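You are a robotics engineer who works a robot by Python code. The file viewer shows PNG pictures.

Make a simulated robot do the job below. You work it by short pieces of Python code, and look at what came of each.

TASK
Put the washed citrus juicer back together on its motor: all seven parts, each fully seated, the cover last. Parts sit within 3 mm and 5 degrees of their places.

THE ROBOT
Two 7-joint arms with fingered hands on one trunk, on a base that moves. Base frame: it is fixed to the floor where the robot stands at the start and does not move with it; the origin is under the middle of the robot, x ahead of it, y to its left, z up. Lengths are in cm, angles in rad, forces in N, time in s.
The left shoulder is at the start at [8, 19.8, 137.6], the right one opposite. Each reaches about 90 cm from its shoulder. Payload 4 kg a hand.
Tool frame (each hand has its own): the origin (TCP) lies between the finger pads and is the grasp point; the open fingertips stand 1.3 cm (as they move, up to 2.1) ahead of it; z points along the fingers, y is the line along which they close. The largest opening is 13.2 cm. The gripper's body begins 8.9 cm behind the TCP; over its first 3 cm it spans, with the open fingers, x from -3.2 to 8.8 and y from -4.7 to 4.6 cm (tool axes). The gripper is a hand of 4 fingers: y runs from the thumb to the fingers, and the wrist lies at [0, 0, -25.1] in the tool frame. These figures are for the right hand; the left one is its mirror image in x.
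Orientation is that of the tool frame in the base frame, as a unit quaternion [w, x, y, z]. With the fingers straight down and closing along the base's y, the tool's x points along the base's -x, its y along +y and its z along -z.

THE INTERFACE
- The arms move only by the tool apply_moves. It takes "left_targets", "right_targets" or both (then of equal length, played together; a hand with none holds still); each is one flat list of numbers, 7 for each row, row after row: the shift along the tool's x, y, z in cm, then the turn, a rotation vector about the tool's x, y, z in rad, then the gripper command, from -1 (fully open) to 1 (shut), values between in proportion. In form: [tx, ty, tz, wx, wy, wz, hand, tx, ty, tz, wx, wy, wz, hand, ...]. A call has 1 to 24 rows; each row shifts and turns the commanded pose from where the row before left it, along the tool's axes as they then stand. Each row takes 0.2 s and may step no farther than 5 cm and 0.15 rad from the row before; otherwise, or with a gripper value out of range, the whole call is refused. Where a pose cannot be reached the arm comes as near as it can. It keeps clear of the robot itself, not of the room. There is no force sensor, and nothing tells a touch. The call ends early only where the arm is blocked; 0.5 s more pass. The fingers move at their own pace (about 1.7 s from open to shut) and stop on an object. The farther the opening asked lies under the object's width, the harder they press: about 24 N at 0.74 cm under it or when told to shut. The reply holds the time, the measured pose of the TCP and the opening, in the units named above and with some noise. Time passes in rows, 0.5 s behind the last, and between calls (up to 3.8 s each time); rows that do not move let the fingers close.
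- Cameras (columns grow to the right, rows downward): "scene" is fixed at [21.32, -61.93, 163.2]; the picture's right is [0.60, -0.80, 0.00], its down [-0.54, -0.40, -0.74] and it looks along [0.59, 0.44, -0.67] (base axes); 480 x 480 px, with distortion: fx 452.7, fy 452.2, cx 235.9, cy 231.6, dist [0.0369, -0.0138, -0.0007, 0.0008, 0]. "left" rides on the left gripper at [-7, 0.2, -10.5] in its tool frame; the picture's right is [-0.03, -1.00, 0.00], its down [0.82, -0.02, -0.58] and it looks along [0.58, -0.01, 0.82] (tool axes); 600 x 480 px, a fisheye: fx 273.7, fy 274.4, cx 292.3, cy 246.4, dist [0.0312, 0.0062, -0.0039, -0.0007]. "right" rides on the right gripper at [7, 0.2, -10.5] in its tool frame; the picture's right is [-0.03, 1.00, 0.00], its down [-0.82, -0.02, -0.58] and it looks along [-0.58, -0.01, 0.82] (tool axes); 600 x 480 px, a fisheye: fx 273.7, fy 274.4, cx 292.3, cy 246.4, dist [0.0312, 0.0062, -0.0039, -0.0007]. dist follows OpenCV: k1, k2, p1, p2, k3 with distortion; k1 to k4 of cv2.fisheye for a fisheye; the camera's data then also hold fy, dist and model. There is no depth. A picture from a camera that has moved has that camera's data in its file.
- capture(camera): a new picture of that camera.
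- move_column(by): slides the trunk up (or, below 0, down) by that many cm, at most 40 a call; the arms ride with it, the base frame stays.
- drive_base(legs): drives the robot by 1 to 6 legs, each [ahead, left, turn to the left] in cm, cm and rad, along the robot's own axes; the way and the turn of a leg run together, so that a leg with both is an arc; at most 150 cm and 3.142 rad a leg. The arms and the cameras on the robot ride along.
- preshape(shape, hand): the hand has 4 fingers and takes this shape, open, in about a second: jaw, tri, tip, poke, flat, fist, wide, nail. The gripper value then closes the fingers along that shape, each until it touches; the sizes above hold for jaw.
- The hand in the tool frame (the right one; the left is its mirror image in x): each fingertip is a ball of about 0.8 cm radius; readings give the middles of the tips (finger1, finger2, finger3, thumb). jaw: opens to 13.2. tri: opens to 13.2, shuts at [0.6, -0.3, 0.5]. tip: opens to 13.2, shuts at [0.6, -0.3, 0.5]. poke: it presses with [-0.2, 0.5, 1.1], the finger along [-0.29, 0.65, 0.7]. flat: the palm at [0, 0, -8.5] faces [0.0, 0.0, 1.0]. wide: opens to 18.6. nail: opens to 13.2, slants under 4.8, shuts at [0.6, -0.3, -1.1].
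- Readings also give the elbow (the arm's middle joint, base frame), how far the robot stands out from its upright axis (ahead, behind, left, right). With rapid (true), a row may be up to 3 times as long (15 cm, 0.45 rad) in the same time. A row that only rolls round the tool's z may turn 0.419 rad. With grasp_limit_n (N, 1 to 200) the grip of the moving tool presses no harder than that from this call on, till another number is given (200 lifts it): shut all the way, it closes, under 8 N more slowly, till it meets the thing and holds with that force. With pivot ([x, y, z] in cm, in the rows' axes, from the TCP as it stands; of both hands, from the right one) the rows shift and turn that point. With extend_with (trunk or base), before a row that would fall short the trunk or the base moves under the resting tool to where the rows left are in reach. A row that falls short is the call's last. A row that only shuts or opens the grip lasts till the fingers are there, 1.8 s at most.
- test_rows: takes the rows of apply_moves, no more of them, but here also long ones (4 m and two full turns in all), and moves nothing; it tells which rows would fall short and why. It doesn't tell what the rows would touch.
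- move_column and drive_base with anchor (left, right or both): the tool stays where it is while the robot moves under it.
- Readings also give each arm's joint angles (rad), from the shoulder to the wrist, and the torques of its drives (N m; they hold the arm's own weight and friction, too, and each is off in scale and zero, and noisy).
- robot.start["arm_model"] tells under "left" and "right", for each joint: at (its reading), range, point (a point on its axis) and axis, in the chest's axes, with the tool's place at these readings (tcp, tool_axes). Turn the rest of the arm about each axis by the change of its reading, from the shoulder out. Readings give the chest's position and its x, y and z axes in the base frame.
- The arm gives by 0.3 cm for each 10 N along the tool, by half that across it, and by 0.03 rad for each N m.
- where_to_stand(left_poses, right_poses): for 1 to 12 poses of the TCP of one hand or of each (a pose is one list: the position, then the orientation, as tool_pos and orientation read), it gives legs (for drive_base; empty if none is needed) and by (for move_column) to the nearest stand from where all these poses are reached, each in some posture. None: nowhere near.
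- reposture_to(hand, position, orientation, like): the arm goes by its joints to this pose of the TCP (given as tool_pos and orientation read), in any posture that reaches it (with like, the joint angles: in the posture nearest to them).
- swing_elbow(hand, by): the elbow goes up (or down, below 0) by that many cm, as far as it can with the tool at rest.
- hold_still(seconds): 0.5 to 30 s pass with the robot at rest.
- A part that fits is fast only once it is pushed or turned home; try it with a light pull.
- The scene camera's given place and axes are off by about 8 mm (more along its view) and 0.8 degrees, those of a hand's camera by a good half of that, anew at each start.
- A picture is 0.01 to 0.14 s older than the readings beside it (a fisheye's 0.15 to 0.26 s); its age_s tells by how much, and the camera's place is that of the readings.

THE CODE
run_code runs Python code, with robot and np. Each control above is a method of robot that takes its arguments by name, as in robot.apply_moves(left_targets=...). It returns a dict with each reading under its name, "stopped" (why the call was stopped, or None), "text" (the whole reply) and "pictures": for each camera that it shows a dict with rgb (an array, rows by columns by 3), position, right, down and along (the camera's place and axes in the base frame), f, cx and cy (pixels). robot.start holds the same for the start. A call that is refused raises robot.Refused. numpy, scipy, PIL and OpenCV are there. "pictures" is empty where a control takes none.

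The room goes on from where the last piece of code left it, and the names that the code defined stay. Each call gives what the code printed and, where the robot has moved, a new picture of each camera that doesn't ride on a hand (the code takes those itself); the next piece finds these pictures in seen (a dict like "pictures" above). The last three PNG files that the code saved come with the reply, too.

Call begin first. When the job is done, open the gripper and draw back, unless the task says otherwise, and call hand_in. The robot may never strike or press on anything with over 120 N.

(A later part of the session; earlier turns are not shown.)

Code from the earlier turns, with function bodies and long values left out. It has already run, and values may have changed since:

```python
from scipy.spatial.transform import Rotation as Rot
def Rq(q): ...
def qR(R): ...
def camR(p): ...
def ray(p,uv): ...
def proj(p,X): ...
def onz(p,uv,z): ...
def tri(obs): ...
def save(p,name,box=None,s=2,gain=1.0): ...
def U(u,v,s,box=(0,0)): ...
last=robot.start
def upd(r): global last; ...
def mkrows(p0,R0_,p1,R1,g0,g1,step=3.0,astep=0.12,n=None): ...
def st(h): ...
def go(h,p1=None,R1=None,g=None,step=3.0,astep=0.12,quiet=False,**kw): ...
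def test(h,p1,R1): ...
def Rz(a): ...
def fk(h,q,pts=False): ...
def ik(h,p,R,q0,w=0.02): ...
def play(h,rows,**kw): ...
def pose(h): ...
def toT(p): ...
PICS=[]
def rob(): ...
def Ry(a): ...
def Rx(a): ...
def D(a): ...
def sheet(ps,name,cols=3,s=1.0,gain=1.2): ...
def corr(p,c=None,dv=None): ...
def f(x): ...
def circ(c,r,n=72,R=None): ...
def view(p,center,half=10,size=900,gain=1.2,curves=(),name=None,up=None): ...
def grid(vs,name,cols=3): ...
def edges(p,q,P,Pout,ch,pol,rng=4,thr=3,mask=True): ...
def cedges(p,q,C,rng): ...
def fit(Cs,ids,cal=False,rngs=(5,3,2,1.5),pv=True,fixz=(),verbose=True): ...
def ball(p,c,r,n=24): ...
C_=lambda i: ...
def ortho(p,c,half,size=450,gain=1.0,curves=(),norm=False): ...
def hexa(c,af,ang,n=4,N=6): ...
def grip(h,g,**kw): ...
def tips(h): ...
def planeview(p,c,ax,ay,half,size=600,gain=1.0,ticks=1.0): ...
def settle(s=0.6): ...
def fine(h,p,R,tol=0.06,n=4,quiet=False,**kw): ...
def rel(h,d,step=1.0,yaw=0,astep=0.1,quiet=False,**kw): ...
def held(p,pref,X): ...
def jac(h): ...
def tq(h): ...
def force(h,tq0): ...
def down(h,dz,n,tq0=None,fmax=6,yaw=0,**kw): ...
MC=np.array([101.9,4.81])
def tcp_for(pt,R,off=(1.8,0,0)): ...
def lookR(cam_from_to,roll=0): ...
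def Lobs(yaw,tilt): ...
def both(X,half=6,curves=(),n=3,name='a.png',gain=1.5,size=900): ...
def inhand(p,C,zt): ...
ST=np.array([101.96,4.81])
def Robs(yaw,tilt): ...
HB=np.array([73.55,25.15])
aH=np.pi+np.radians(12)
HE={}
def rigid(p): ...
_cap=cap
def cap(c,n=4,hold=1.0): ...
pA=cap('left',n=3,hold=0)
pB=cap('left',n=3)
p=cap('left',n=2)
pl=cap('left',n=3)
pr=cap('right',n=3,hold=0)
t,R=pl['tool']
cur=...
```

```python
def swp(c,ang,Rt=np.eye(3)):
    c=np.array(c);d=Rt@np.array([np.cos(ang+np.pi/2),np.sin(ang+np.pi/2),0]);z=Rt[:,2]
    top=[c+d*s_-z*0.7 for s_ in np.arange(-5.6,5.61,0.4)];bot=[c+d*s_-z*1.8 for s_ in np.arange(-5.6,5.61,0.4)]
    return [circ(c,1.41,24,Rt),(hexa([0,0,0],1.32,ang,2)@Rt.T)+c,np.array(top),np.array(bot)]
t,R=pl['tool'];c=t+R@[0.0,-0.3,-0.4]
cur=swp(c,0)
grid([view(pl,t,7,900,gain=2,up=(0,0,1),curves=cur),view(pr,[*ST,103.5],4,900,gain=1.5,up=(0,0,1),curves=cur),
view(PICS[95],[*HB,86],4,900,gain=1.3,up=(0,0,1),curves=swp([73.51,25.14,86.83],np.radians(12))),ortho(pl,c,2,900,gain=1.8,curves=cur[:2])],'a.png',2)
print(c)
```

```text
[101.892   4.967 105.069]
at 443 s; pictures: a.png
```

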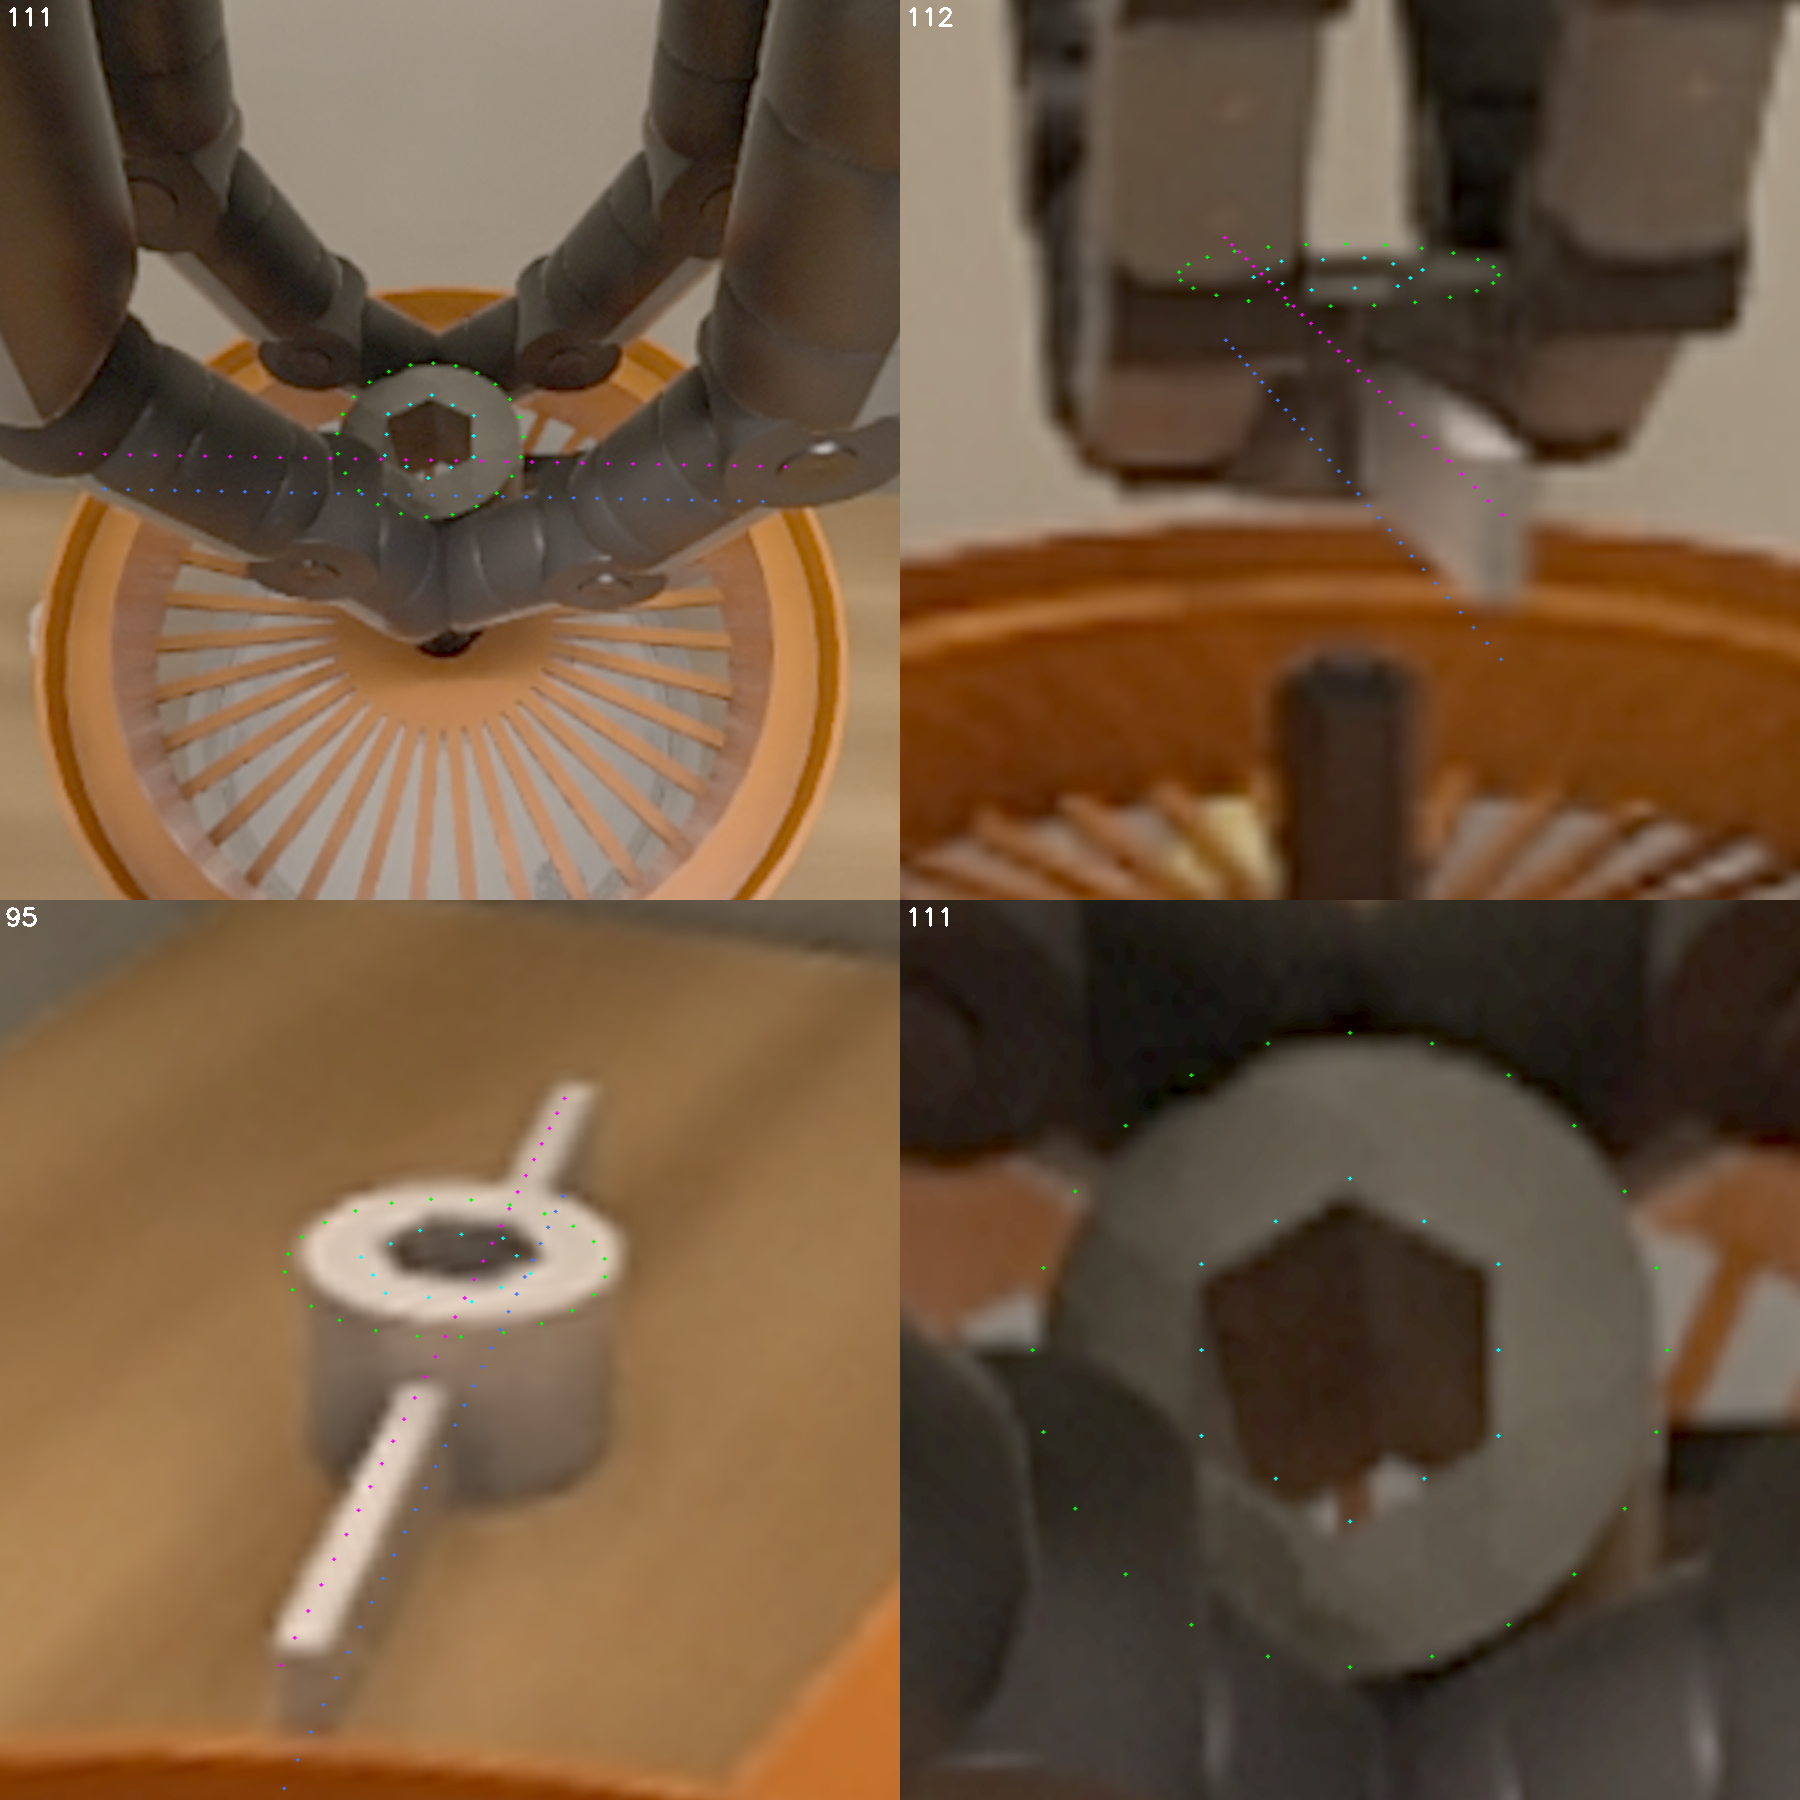

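```python
Rs=Rx(0.07)@D(np.pi); OFF=np.array([0.02,-0.3,-0.33])
tgt=tcp_for([*ST,103.75],Rs,OFF)
go('left',tgt,Rs,step=0.4,astep=0.03,quiet=True)
fine('left',tgt,Rs,tol=0.07,n=3)
def look_sw():
    pl=cap('left',n=3,hold=0.5);pr=cap('right',n=3,hold=0)
    t,R=pl['tool'];c=t+R@OFF;cur=swp(c,0);print('hub top',c)
    grid([ortho(pl,c,2.5,800,gain=1.8,curves=cur[:2]),view(pr,[*ST,c[2]-1.5],4,800,gain=1.5,up=(0,0,1),curves=cur)],'a.png',2)
    return pl,pr
pl,pr=look_sw()
```

```text
left fine [101.939   4.491 103.26 ] err [-0.001 -0.042 -0.14 ] rot [-0.     0.009  0.001] w 0.0 it 2
hub top [101.949   4.774 103.62 ]
at 450 s; pictures: scene, a.png
```

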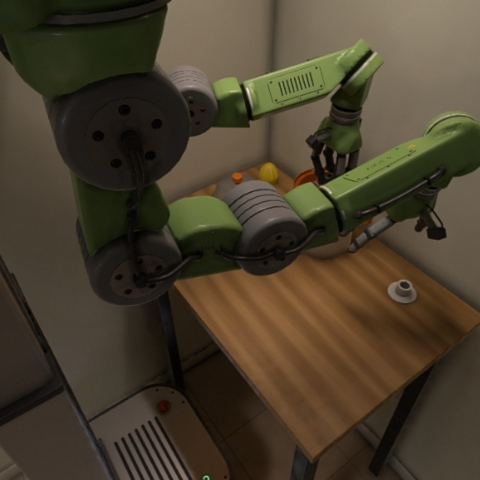

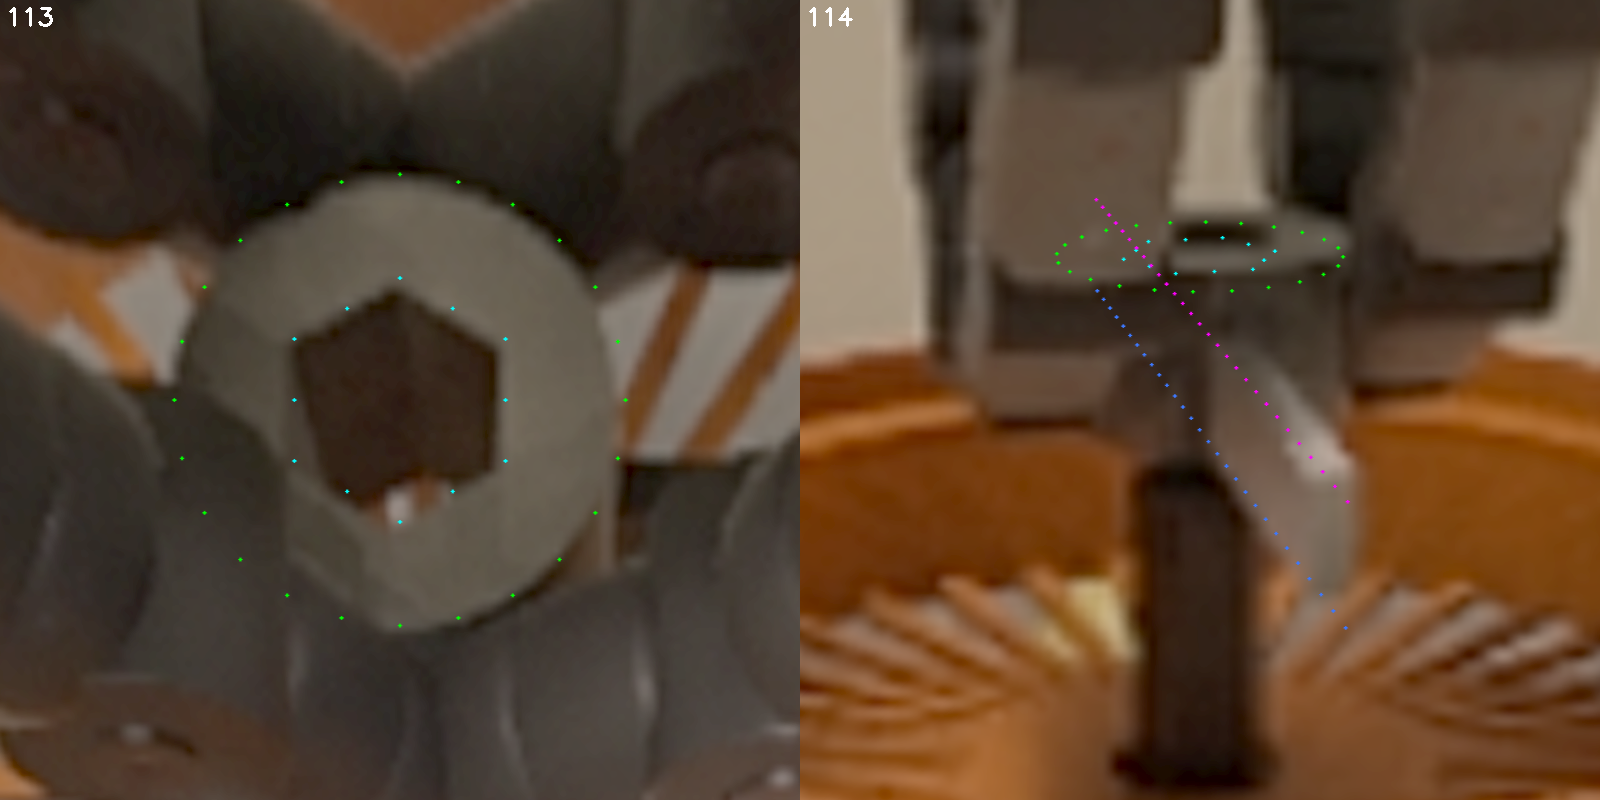

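```python
rel('left',[-0.1,0,-0.1],quiet=True);settle();tq0=tq('left')
down('left',0.2,6,tq0,fmax=3)
pl,pr=look_sw()
```

```text
[101.764   4.414 102.99 ] F [-1.4  0.6  0.8] w 0.0 tilt [-0.009  0.069]
[101.726   4.371 102.76 ] F [-0.6  0.2  0.6] w 0.0 tilt [-0.009  0.069]
[101.845   4.325 102.44 ] F [-1.3  0.5  0.9] w 0.0 tilt [-0.009  0.069]
[101.904   4.501 102.27 ] F [-0.7  0.4  0.4] w 0.0 tilt [-0.009  0.069]
[101.84    4.376 102.05 ] F [-0.3  0.2  0.2] w 0.0 tilt [-0.009  0.069]
[101.803   4.458 101.9  ] F [-0.5  0.3  0.4] w 0.0 tilt [-0.009  0.069]
hub top [101.825   4.735 102.25 ]
at 458 s; pictures: scene, a.png
```

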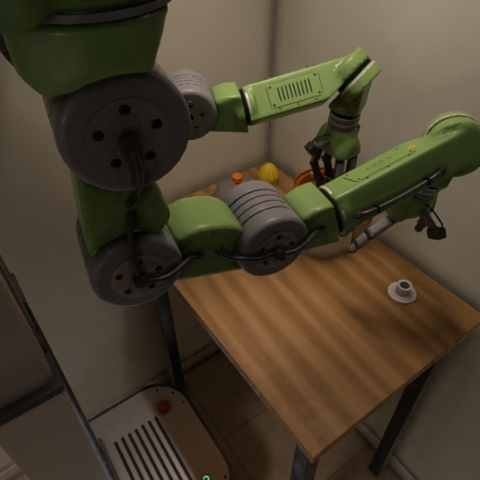

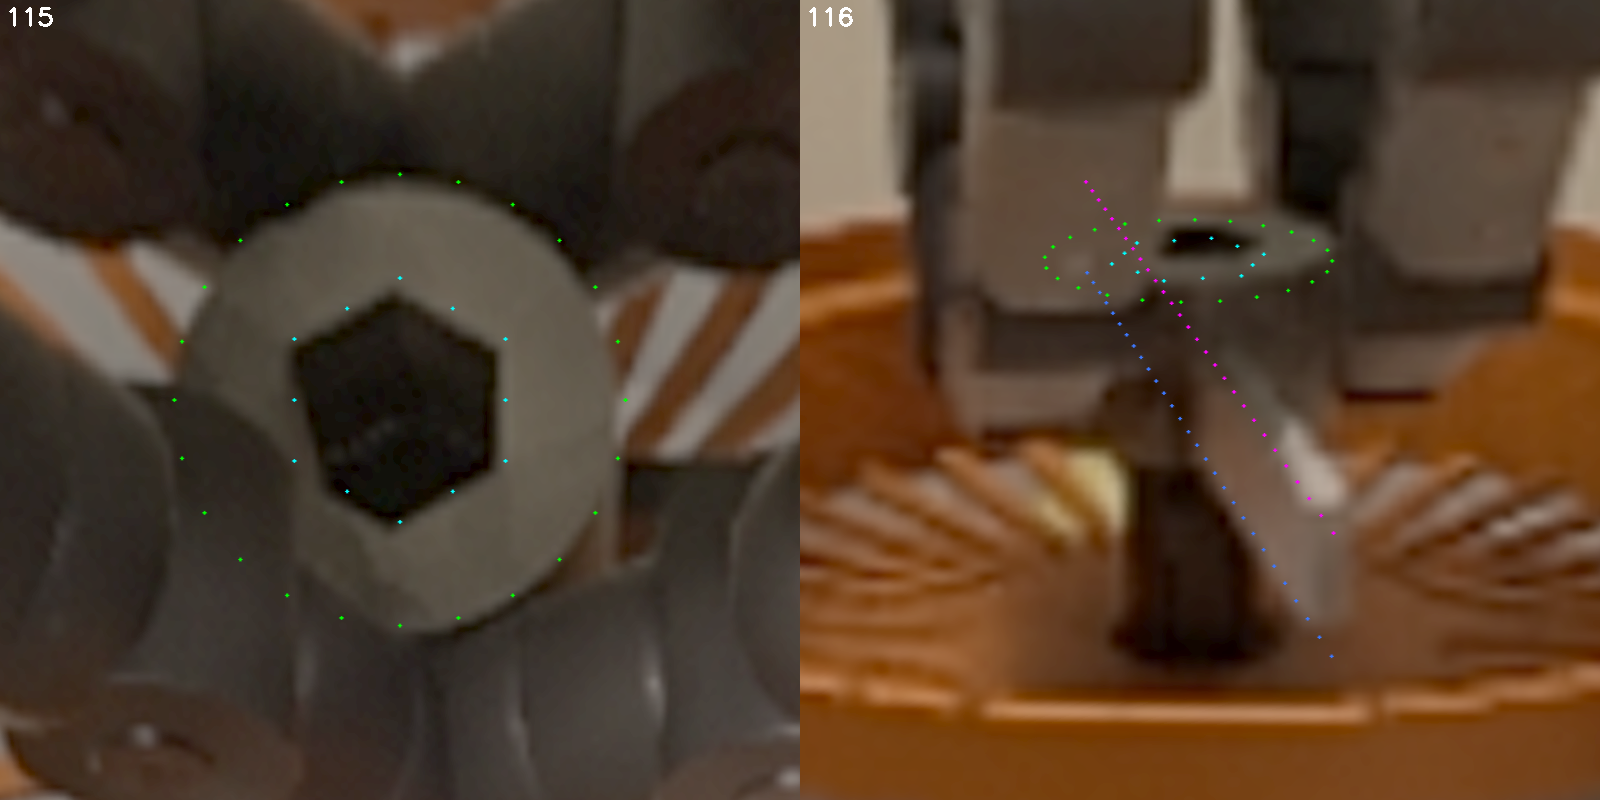

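```python
down('left',0.3,6,tq0,fmax=3)
down('left',0.18,5,tq0,fmax=3)
pl,pr=look_sw()
```

```text
[101.768   4.468 101.65 ] F [-1.   0.3  0.8] w 0.0 tilt [-0.009  0.069]
[101.819   4.474 101.28 ] F [-0.9  0.5  0.7] w 0.0 tilt [-0.009  0.069]
[101.645   4.492 101.15 ] F [-0.5  0.2  0.4] w 0.0 tilt [-0.009  0.069]
[101.835   4.521 100.75 ] F [-1.3  0.7  1. ] w 0.0 tilt [-0.009  0.069]
[101.838   4.48  100.59 ] F [-0.5  0.2  0.5] w 0.0 tilt [-0.009  0.069]
[101.799   4.436 100.32 ] F [ 0.3 -0.2 -0.2] w 0.0 tilt [-0.009  0.069]
[101.868   4.416 100.05 ] F [-0.6  0.4  0.5] w 0.0 tilt [-0.009  0.069]
[101.806   4.512  99.79 ] F [-1.1  0.6  1. ] w 0.0 tilt [-0.009  0.069]
[101.697   4.361  99.5  ] F [-0.4  0.3  0.5] w 0.0 tilt [-0.009  0.069]
[101.675   4.365  99.46 ] F [-1.   0.4  2.5] w 0.0 tilt [-0.007  0.07 ]
[101.832   4.562  99.58 ] F [-0.8  0.3  6. ] w 0.0 tilt [-0.007  0.07 ]
hub top [101.845   4.867  99.91 ]
at 470 s; pictures: scene, a.png
```

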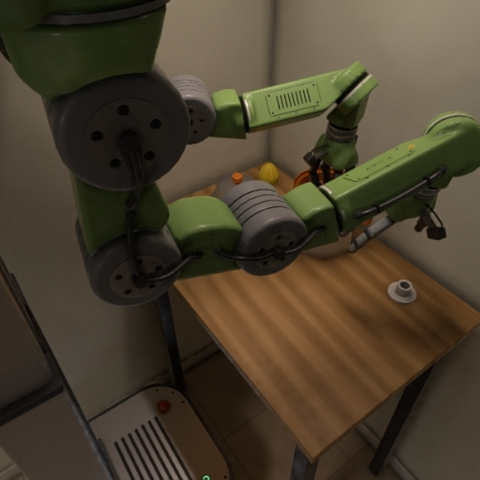

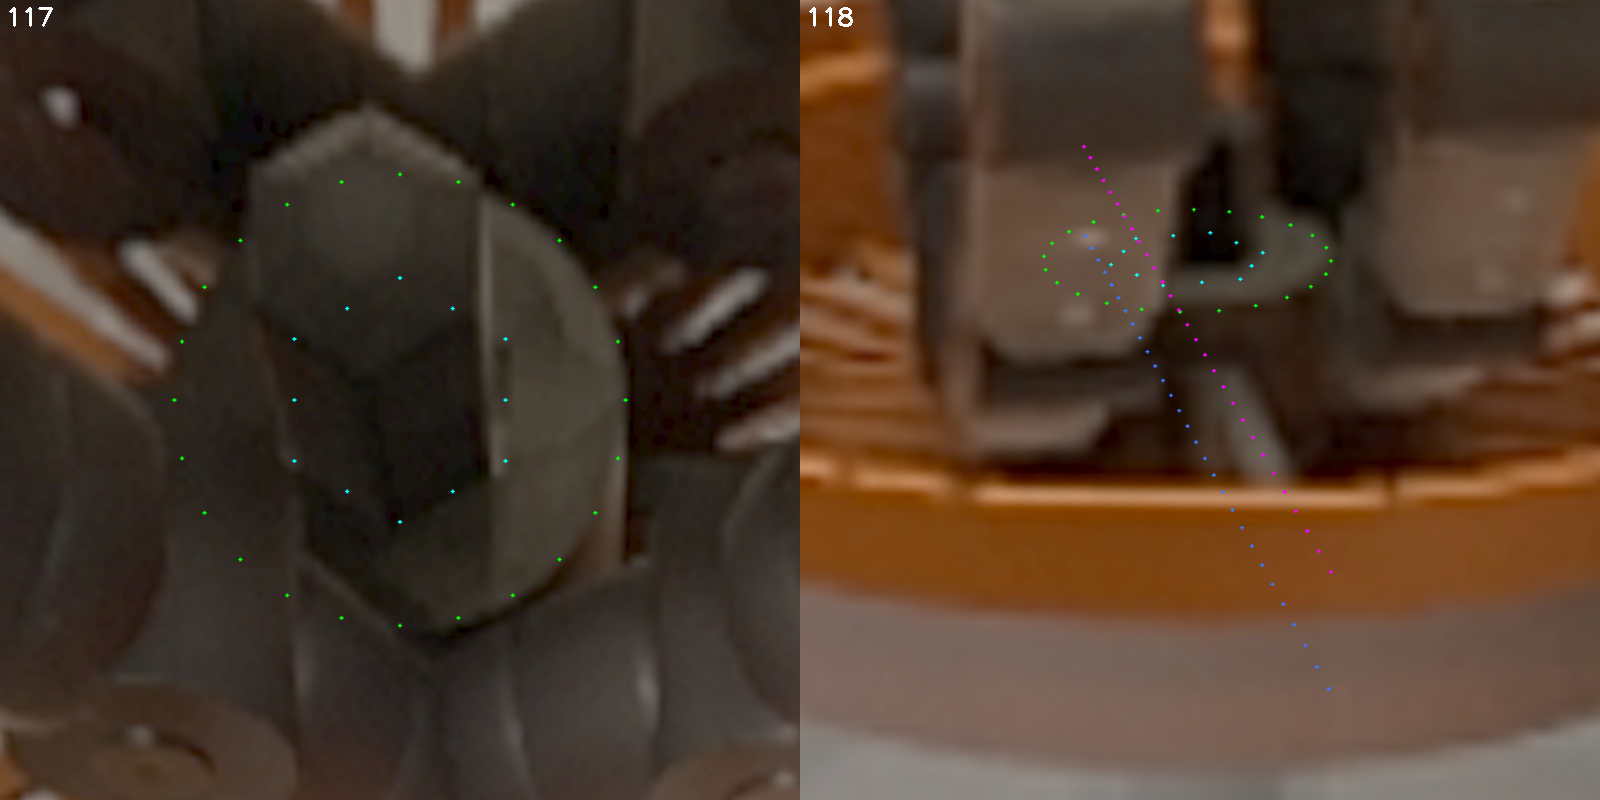

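```python
rel('left',[0,0,0.35],quiet=True)
grip('left',0.75);grip('left',0.5);print(last['left_gripper_width'])
rel('left',[0,0,5],step=0.8)
go('left',(*MC,106),D(np.pi),g=-1,quiet=True)
pl=cap('left',n=3);pr=cap('right',n=3,hold=0)
Ch={'hub':dict(x=np.array([*MC,99.9,1.4]),ch='B',pol=1,n=24,thr=8,maxr=3),'srim':dict(x=np.array([*MC,100.84,7.6]),ch='O',pol=1,side=1,maxr=3)}
fit(Ch,[pl['id'],pr['id']],rngs=(3,2))
cur=swp([*ST,99.9],0)
grid([view(q,[*MC,99.5],8,900,gain=1.3,up=(0,0,1),curves=cur[:1]+cur[2:3]) for q in (pl,pr)],'a.png')
ortho(pl,[*ST,101.2],2,500,gain=1.5,curves=[hexa([*ST,101.2],1.22,0,2)])
```

```text
3.51
left rel [101.82   4.6  104.69] moved [0.074 0.097 4.85 ] z [-0.009  0.069 -0.998] w 3.35
hub [101.882   4.79  100.045   1.411] n 38 mad 0.12
srim [101.861   4.784 100.833   7.599] n 97 mad 0.12
at 477 s; pictures: scene, a.png
```

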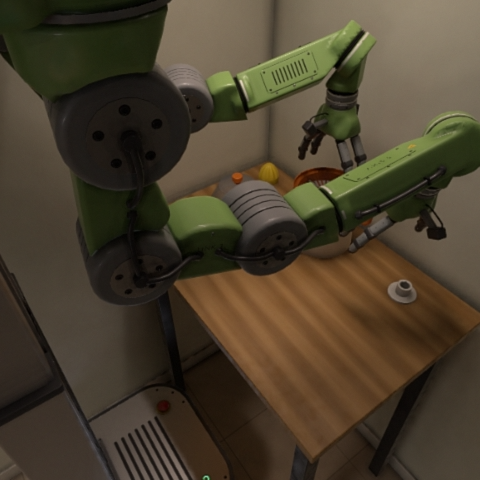

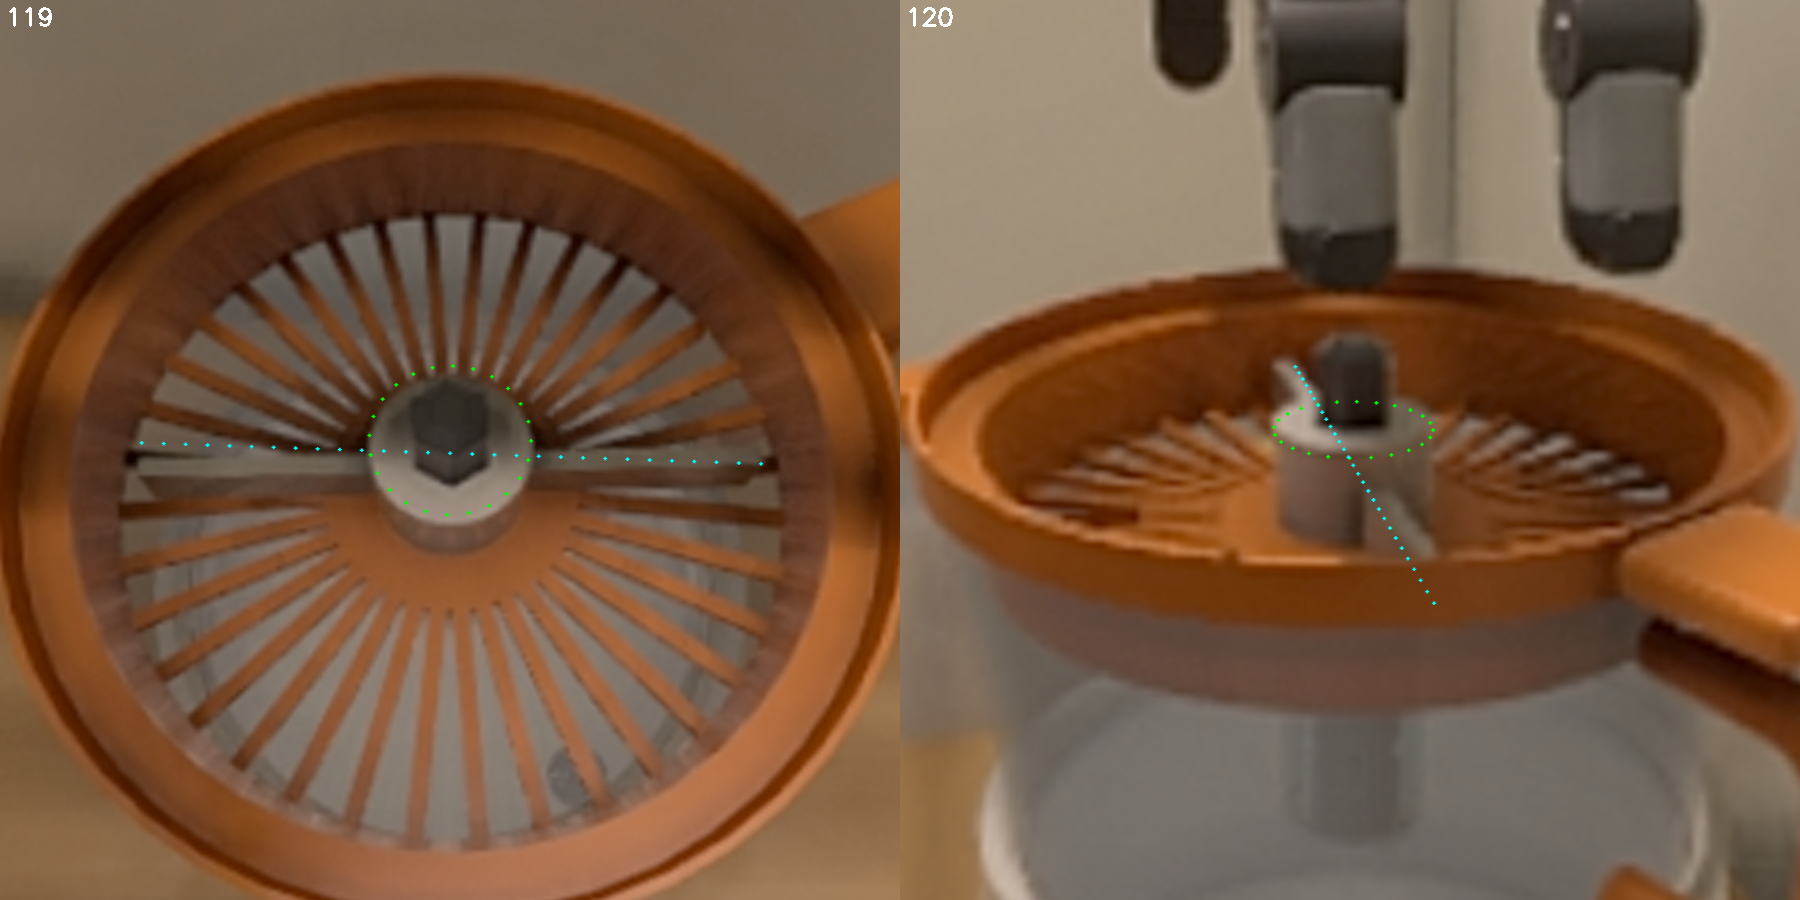

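```python
ids=(49,44,70,74,105,35,46,33)
grid([view(PICS[i],[113,40,97],12,450,gain=1.5,up=(0,0,1),curves=[np.array([[113.5,40.5,z] for z in np.arange(86,110,2)])]) for i in ids],'a.png',4)
Ck={'small':dict(x=np.array([106.1,18.4,86.2,2.1]),ch='B',pol=1,n=36,thr=6,side=-1,smin=-0.15,maxr=3),
'yel':dict(x=np.array([105.9,30.6,85.0,2.85]),ch='Y',pol=1,n=48,thr=4,side=-1,smin=0.1,maxr=4)}
fit(Ck,[43,44,46,47,48,49,70,42,41],rngs=(4,3,2))
grid([view(PICS[i],[106.1,18.4,86.5],4,450,gain=1.3,up=(0,0,1),curves=[circ(Ck['small']['x'][:3],Ck['small']['x'][3],24)]) for i in (44,47,48,70)]+[view(PICS[i],[105.9,30.6,87.5],5,450,gain=1.3,up=(0,0,1),curves=[circ(Ck['yel']['x'][:3],Ck['yel']['x'][3],24)]) for i in (44,46,49,70)],'b.png',4)
```

```text
small [106.128  18.391  86.36    2.017] n 174 mad 0.11
yel [106.279  31.166  84.929   2.733] n 96 mad 0.16
at 477 s; pictures: a.png, b.png
```

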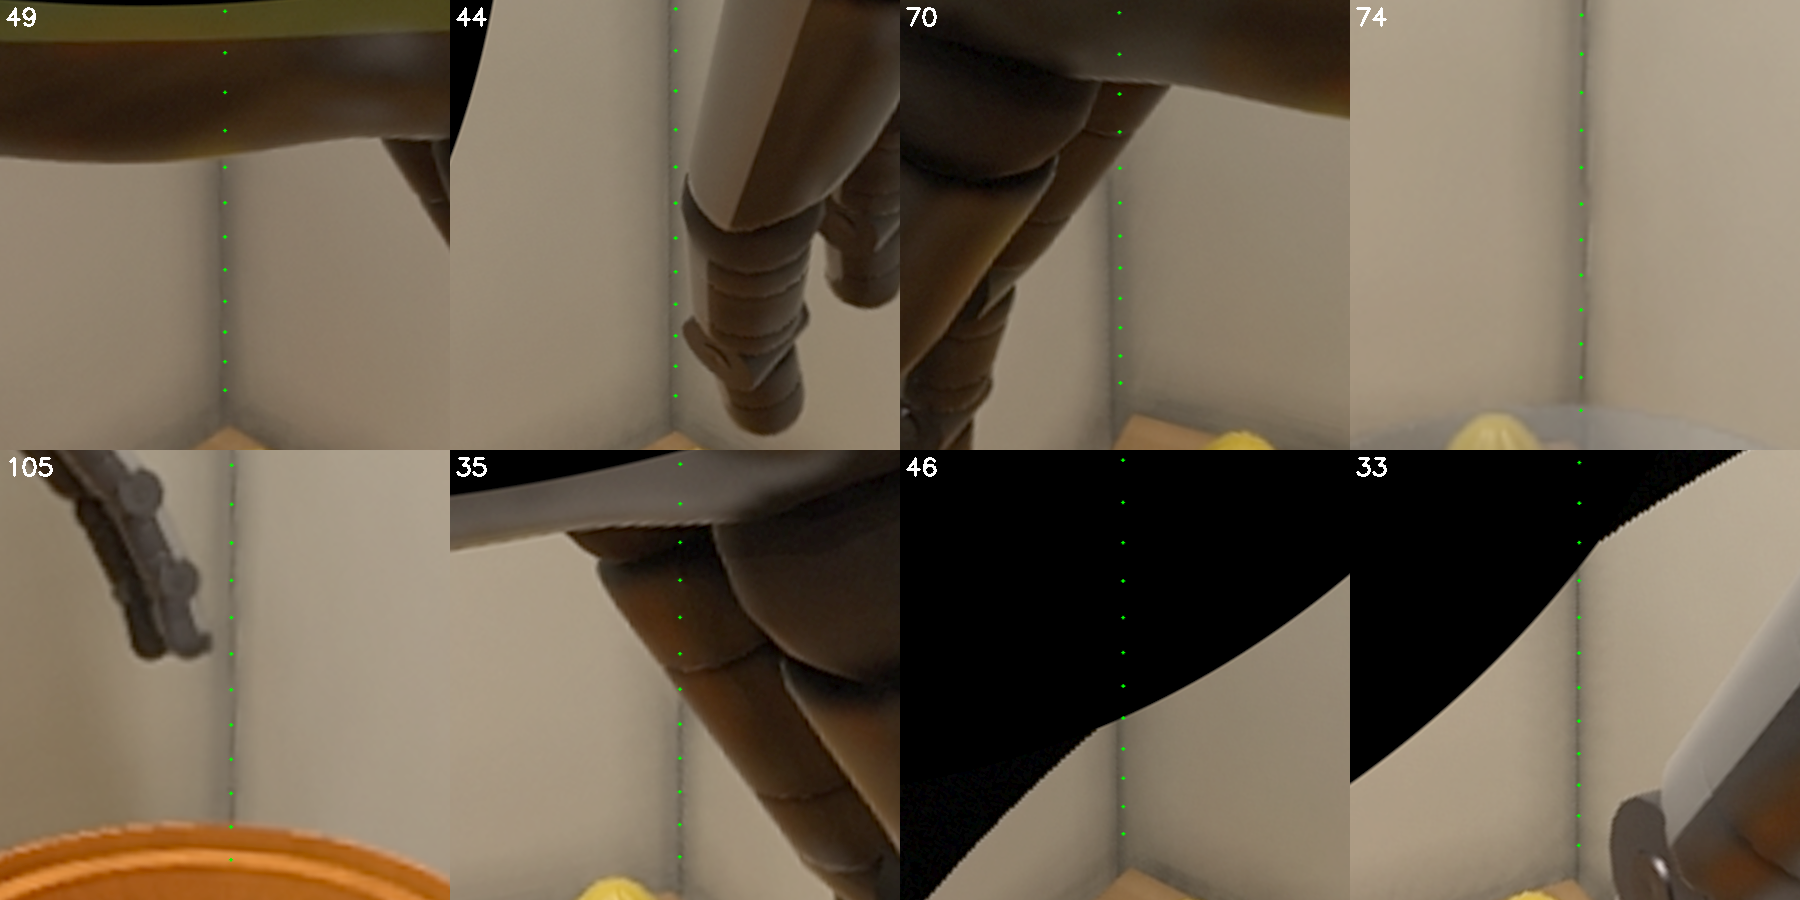

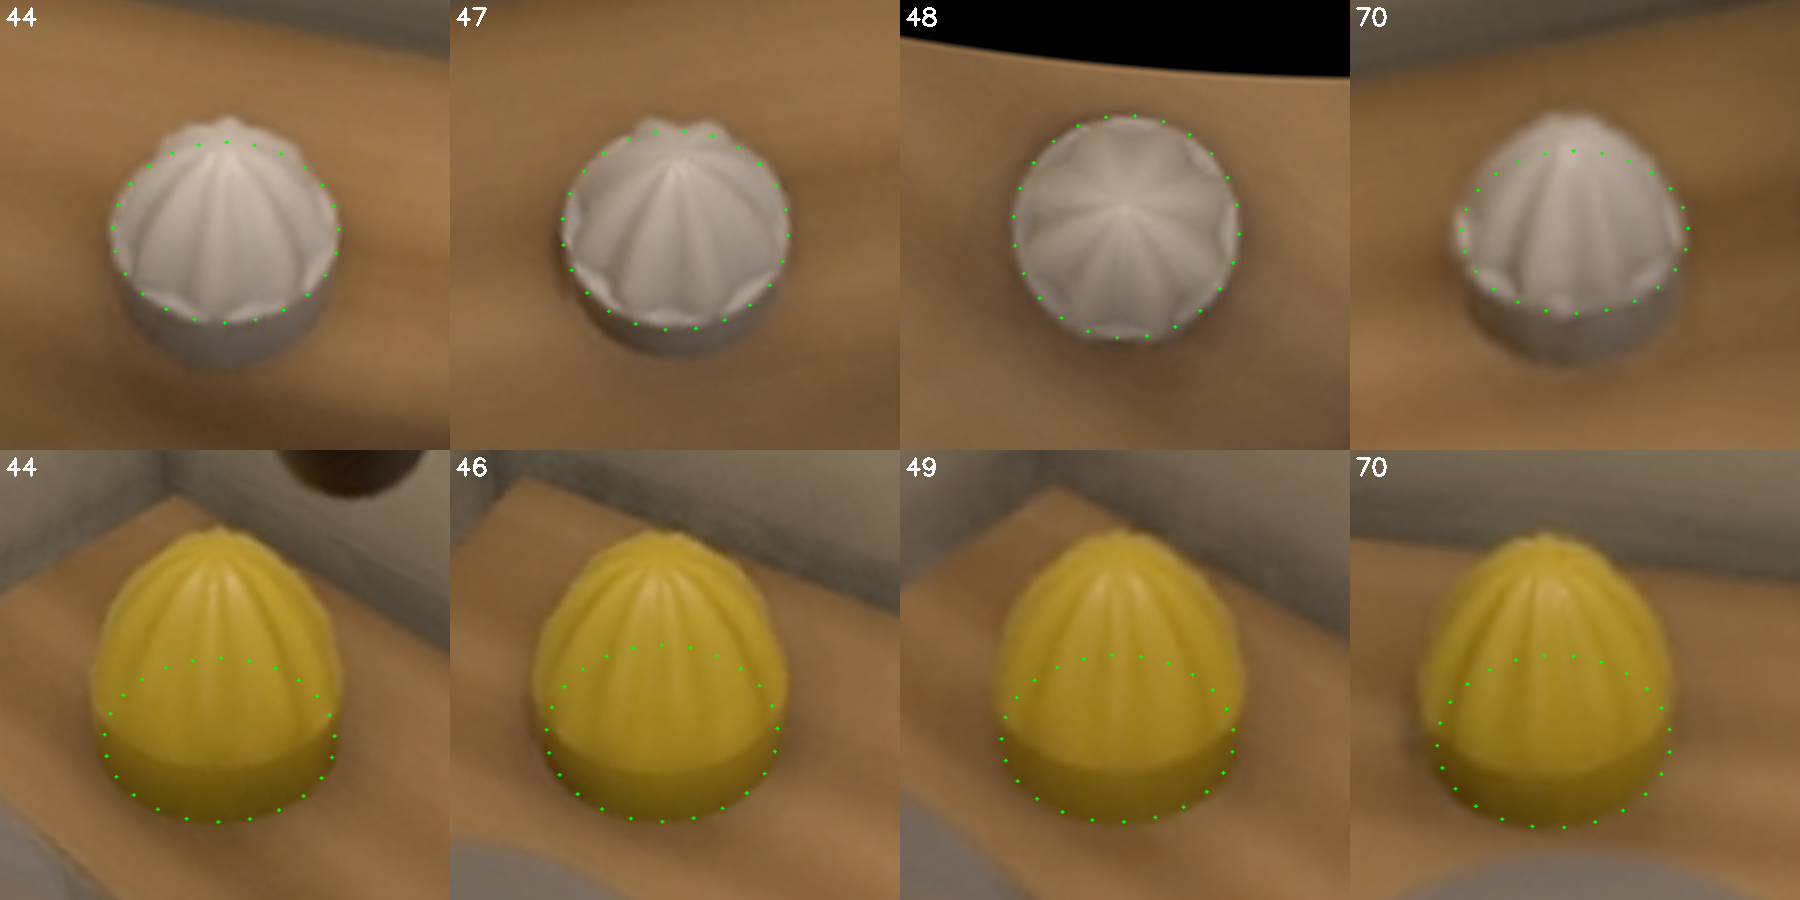

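```python
SM=np.array([106.13,18.39]); aC=np.pi/2
grip('left',0.33)
go('left',(102,17,106),D(aC),quiet=True)
go('left',(*SM,104),D(aC),quiet=True)
go('left',(*SM,93),D(aC),step=1.5,quiet=True)
fine('left',(*SM,91),D(aC),tol=0.12,n=2,step=1); st('left')
p=cap('left',n=4);t,R=p['tool']
grid([view(p,[*SM,87],6,900,gain=1.5,curves=[circ([*SM,86.36],2.02,24)]),ortho(PICS[48],[*SM,86.36],3,900,gain=1.0,norm=True,curves=[circ([*SM,86.36],2.02,24)])],'a.png')
save(p,'l.png',s=1.5,gain=1.4)
```

```text
left fine [106.138  18.427  90.92 ] err [ 0.008  0.037 -0.08 ] rot [0.001 0.002 0.001] w 4.43 it 1
left pos [106.138  18.427  90.92 ] z [-0.002  0.001 -1.   ] y [-1.    -0.001  0.002] w 4.43 q [-0.129, 0.564, 0.49, 0.382, 2.615, 1.723, -0.396] t 489.3
at 490 s; pictures: scene, a.png, l.png
```

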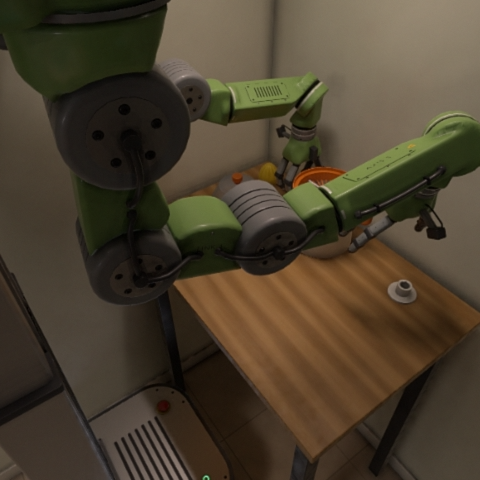

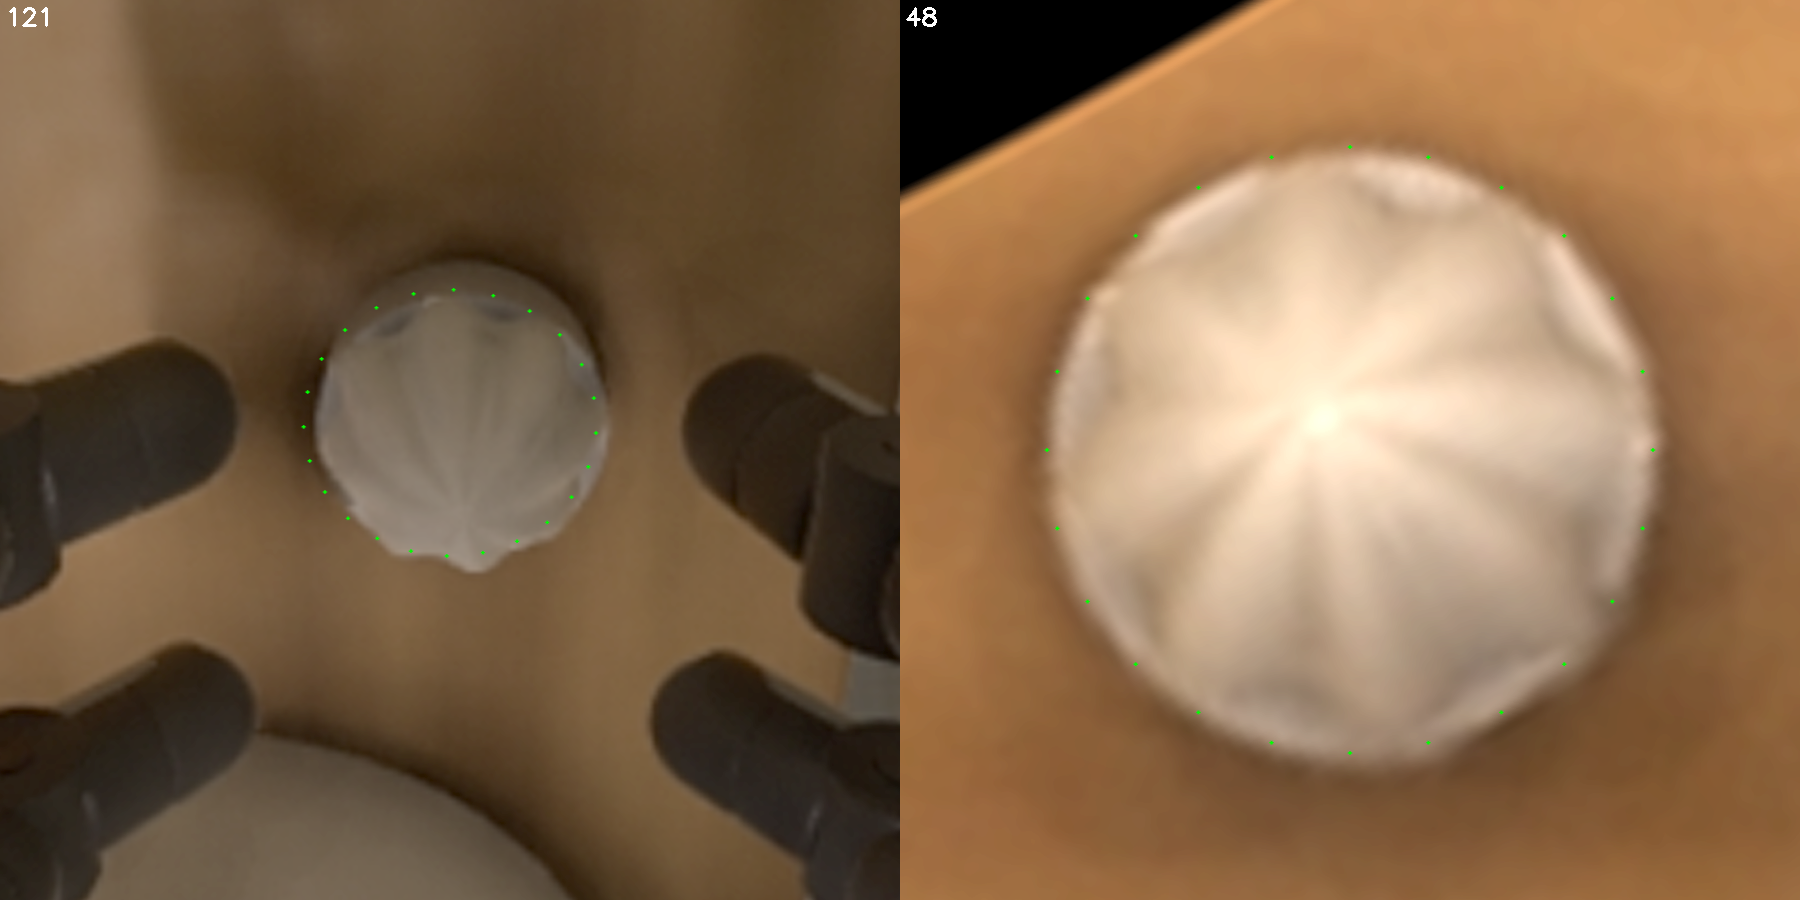

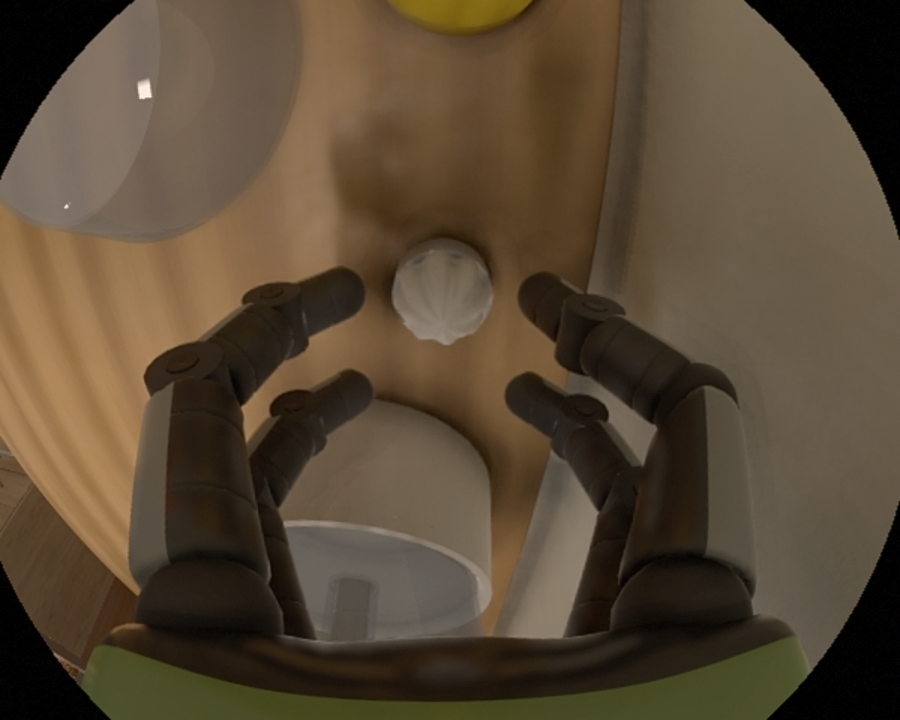

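```python
test('left',(*SM,86.35),D(aC))
r=go('left',(SM[0]+0.05,SM[1],87.5),D(aC),step=0.7); 
fine('left',(SM[0]+0.05,SM[1],86.4),D(aC),tol=0.1,n=3,step=0.5); st('left'); rob()
p=cap('left',n=3);t,R=p['tool']
view(p,[*SM,86.5],6,800,gain=1.7,curves=[circ([*SM,86.36],2.02,24)],name='a.png');
```

```text
every row is in reach
left fingertips at the last pose, as now bent (base frame): [[104.2, -12.2, 85.8], [103.1, -15.6, 85.8], [108.8, -17.5, 85.8], [109.9, -14.1, 85.8]]
left at [106.149  18.325  87.45 ] err [-0.031 -0.065 -0.05 ] rot err [-0.     0.003 -0.007] w 4.43
left fine [106.264  18.362  86.46 ] err [ 0.084 -0.028  0.06 ] rot [-0.003 -0.     0.001] w 4.43 it 2
left pos [106.264  18.362  86.46 ] z [ 0.    -0.003 -1.   ] y [-1.    -0.001 -0.   ] w 4.43 q [-0.127, 0.766, 0.182, 0.316, 2.709, 1.501, -0.307] t 496.8
robot [43.091  5.844] -0.0020000000000000018 chest [ 43.37    5.923 143.34 ]
at 498 s; pictures: scene, a.png
```

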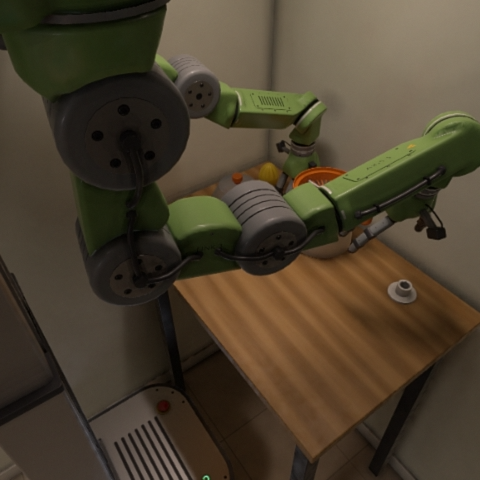

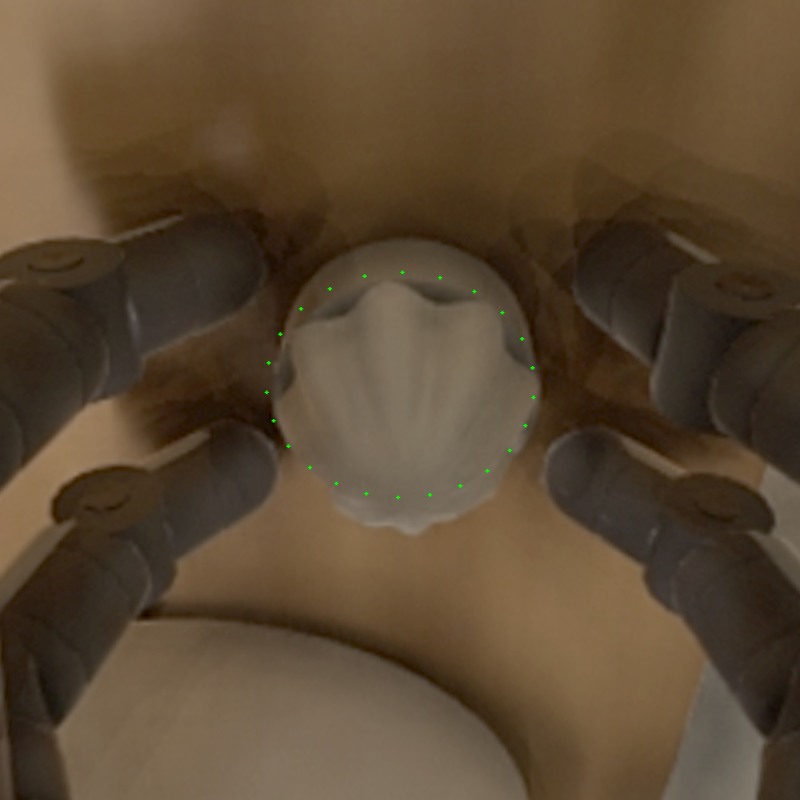

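```python
rel('left',[-0.06,0,-0.05],quiet=True)
grip('left',1,grasp_limit_n=5); settle(2); print(last['left_gripper_width'],tips('left'))
grip('left',1,grasp_limit_n=9); settle(1); print(last['left_gripper_width'],tips('left')); st('left')
pA=cap('left',n=3,hold=0)
rel('left',[0,0,2.5],step=0.5)
pB=cap('left',n=3);print(last['left_gripper_width'],tips('left'))
grid([view(q,held(q,pA,[*SM,86.5]),5,800,gain=1.7,curves=[held(q,pA,circ([*SM,86.36],2.02,24))]) for q in (pA,pB)],'a.png')
```

```text
2.22 [[-1.79  1.95  0.5 ]
 [ 1.78  1.93  0.52]
 [ 1.8  -1.94  0.52]
 [-1.8  -1.66  0.52]]
2.22 [[-1.81  1.88  0.42]
 [ 1.87  1.96  0.47]
 [ 1.83 -1.88  0.44]
 [-1.83 -1.62  0.55]]
left pos [106.293  18.403  86.42 ] z [ 0.001 -0.006 -1.   ] y [-1.    -0.002 -0.001] w 2.22 q [-0.126, 0.759, 0.188, 0.321, 2.71, 1.501, -0.309] t 502.9
left rel [106.072  18.5    88.65 ] moved [-0.22   0.097  2.23 ] z [ 0.001 -0.006 -1.   ] w 2.24
2.24 [[-1.81  1.88  0.42]
 [ 1.87  1.96  0.47]
 [ 1.83 -1.88  0.44]
 [-1.83 -1.62  0.55]]
at 505 s; pictures: scene, a.png
```

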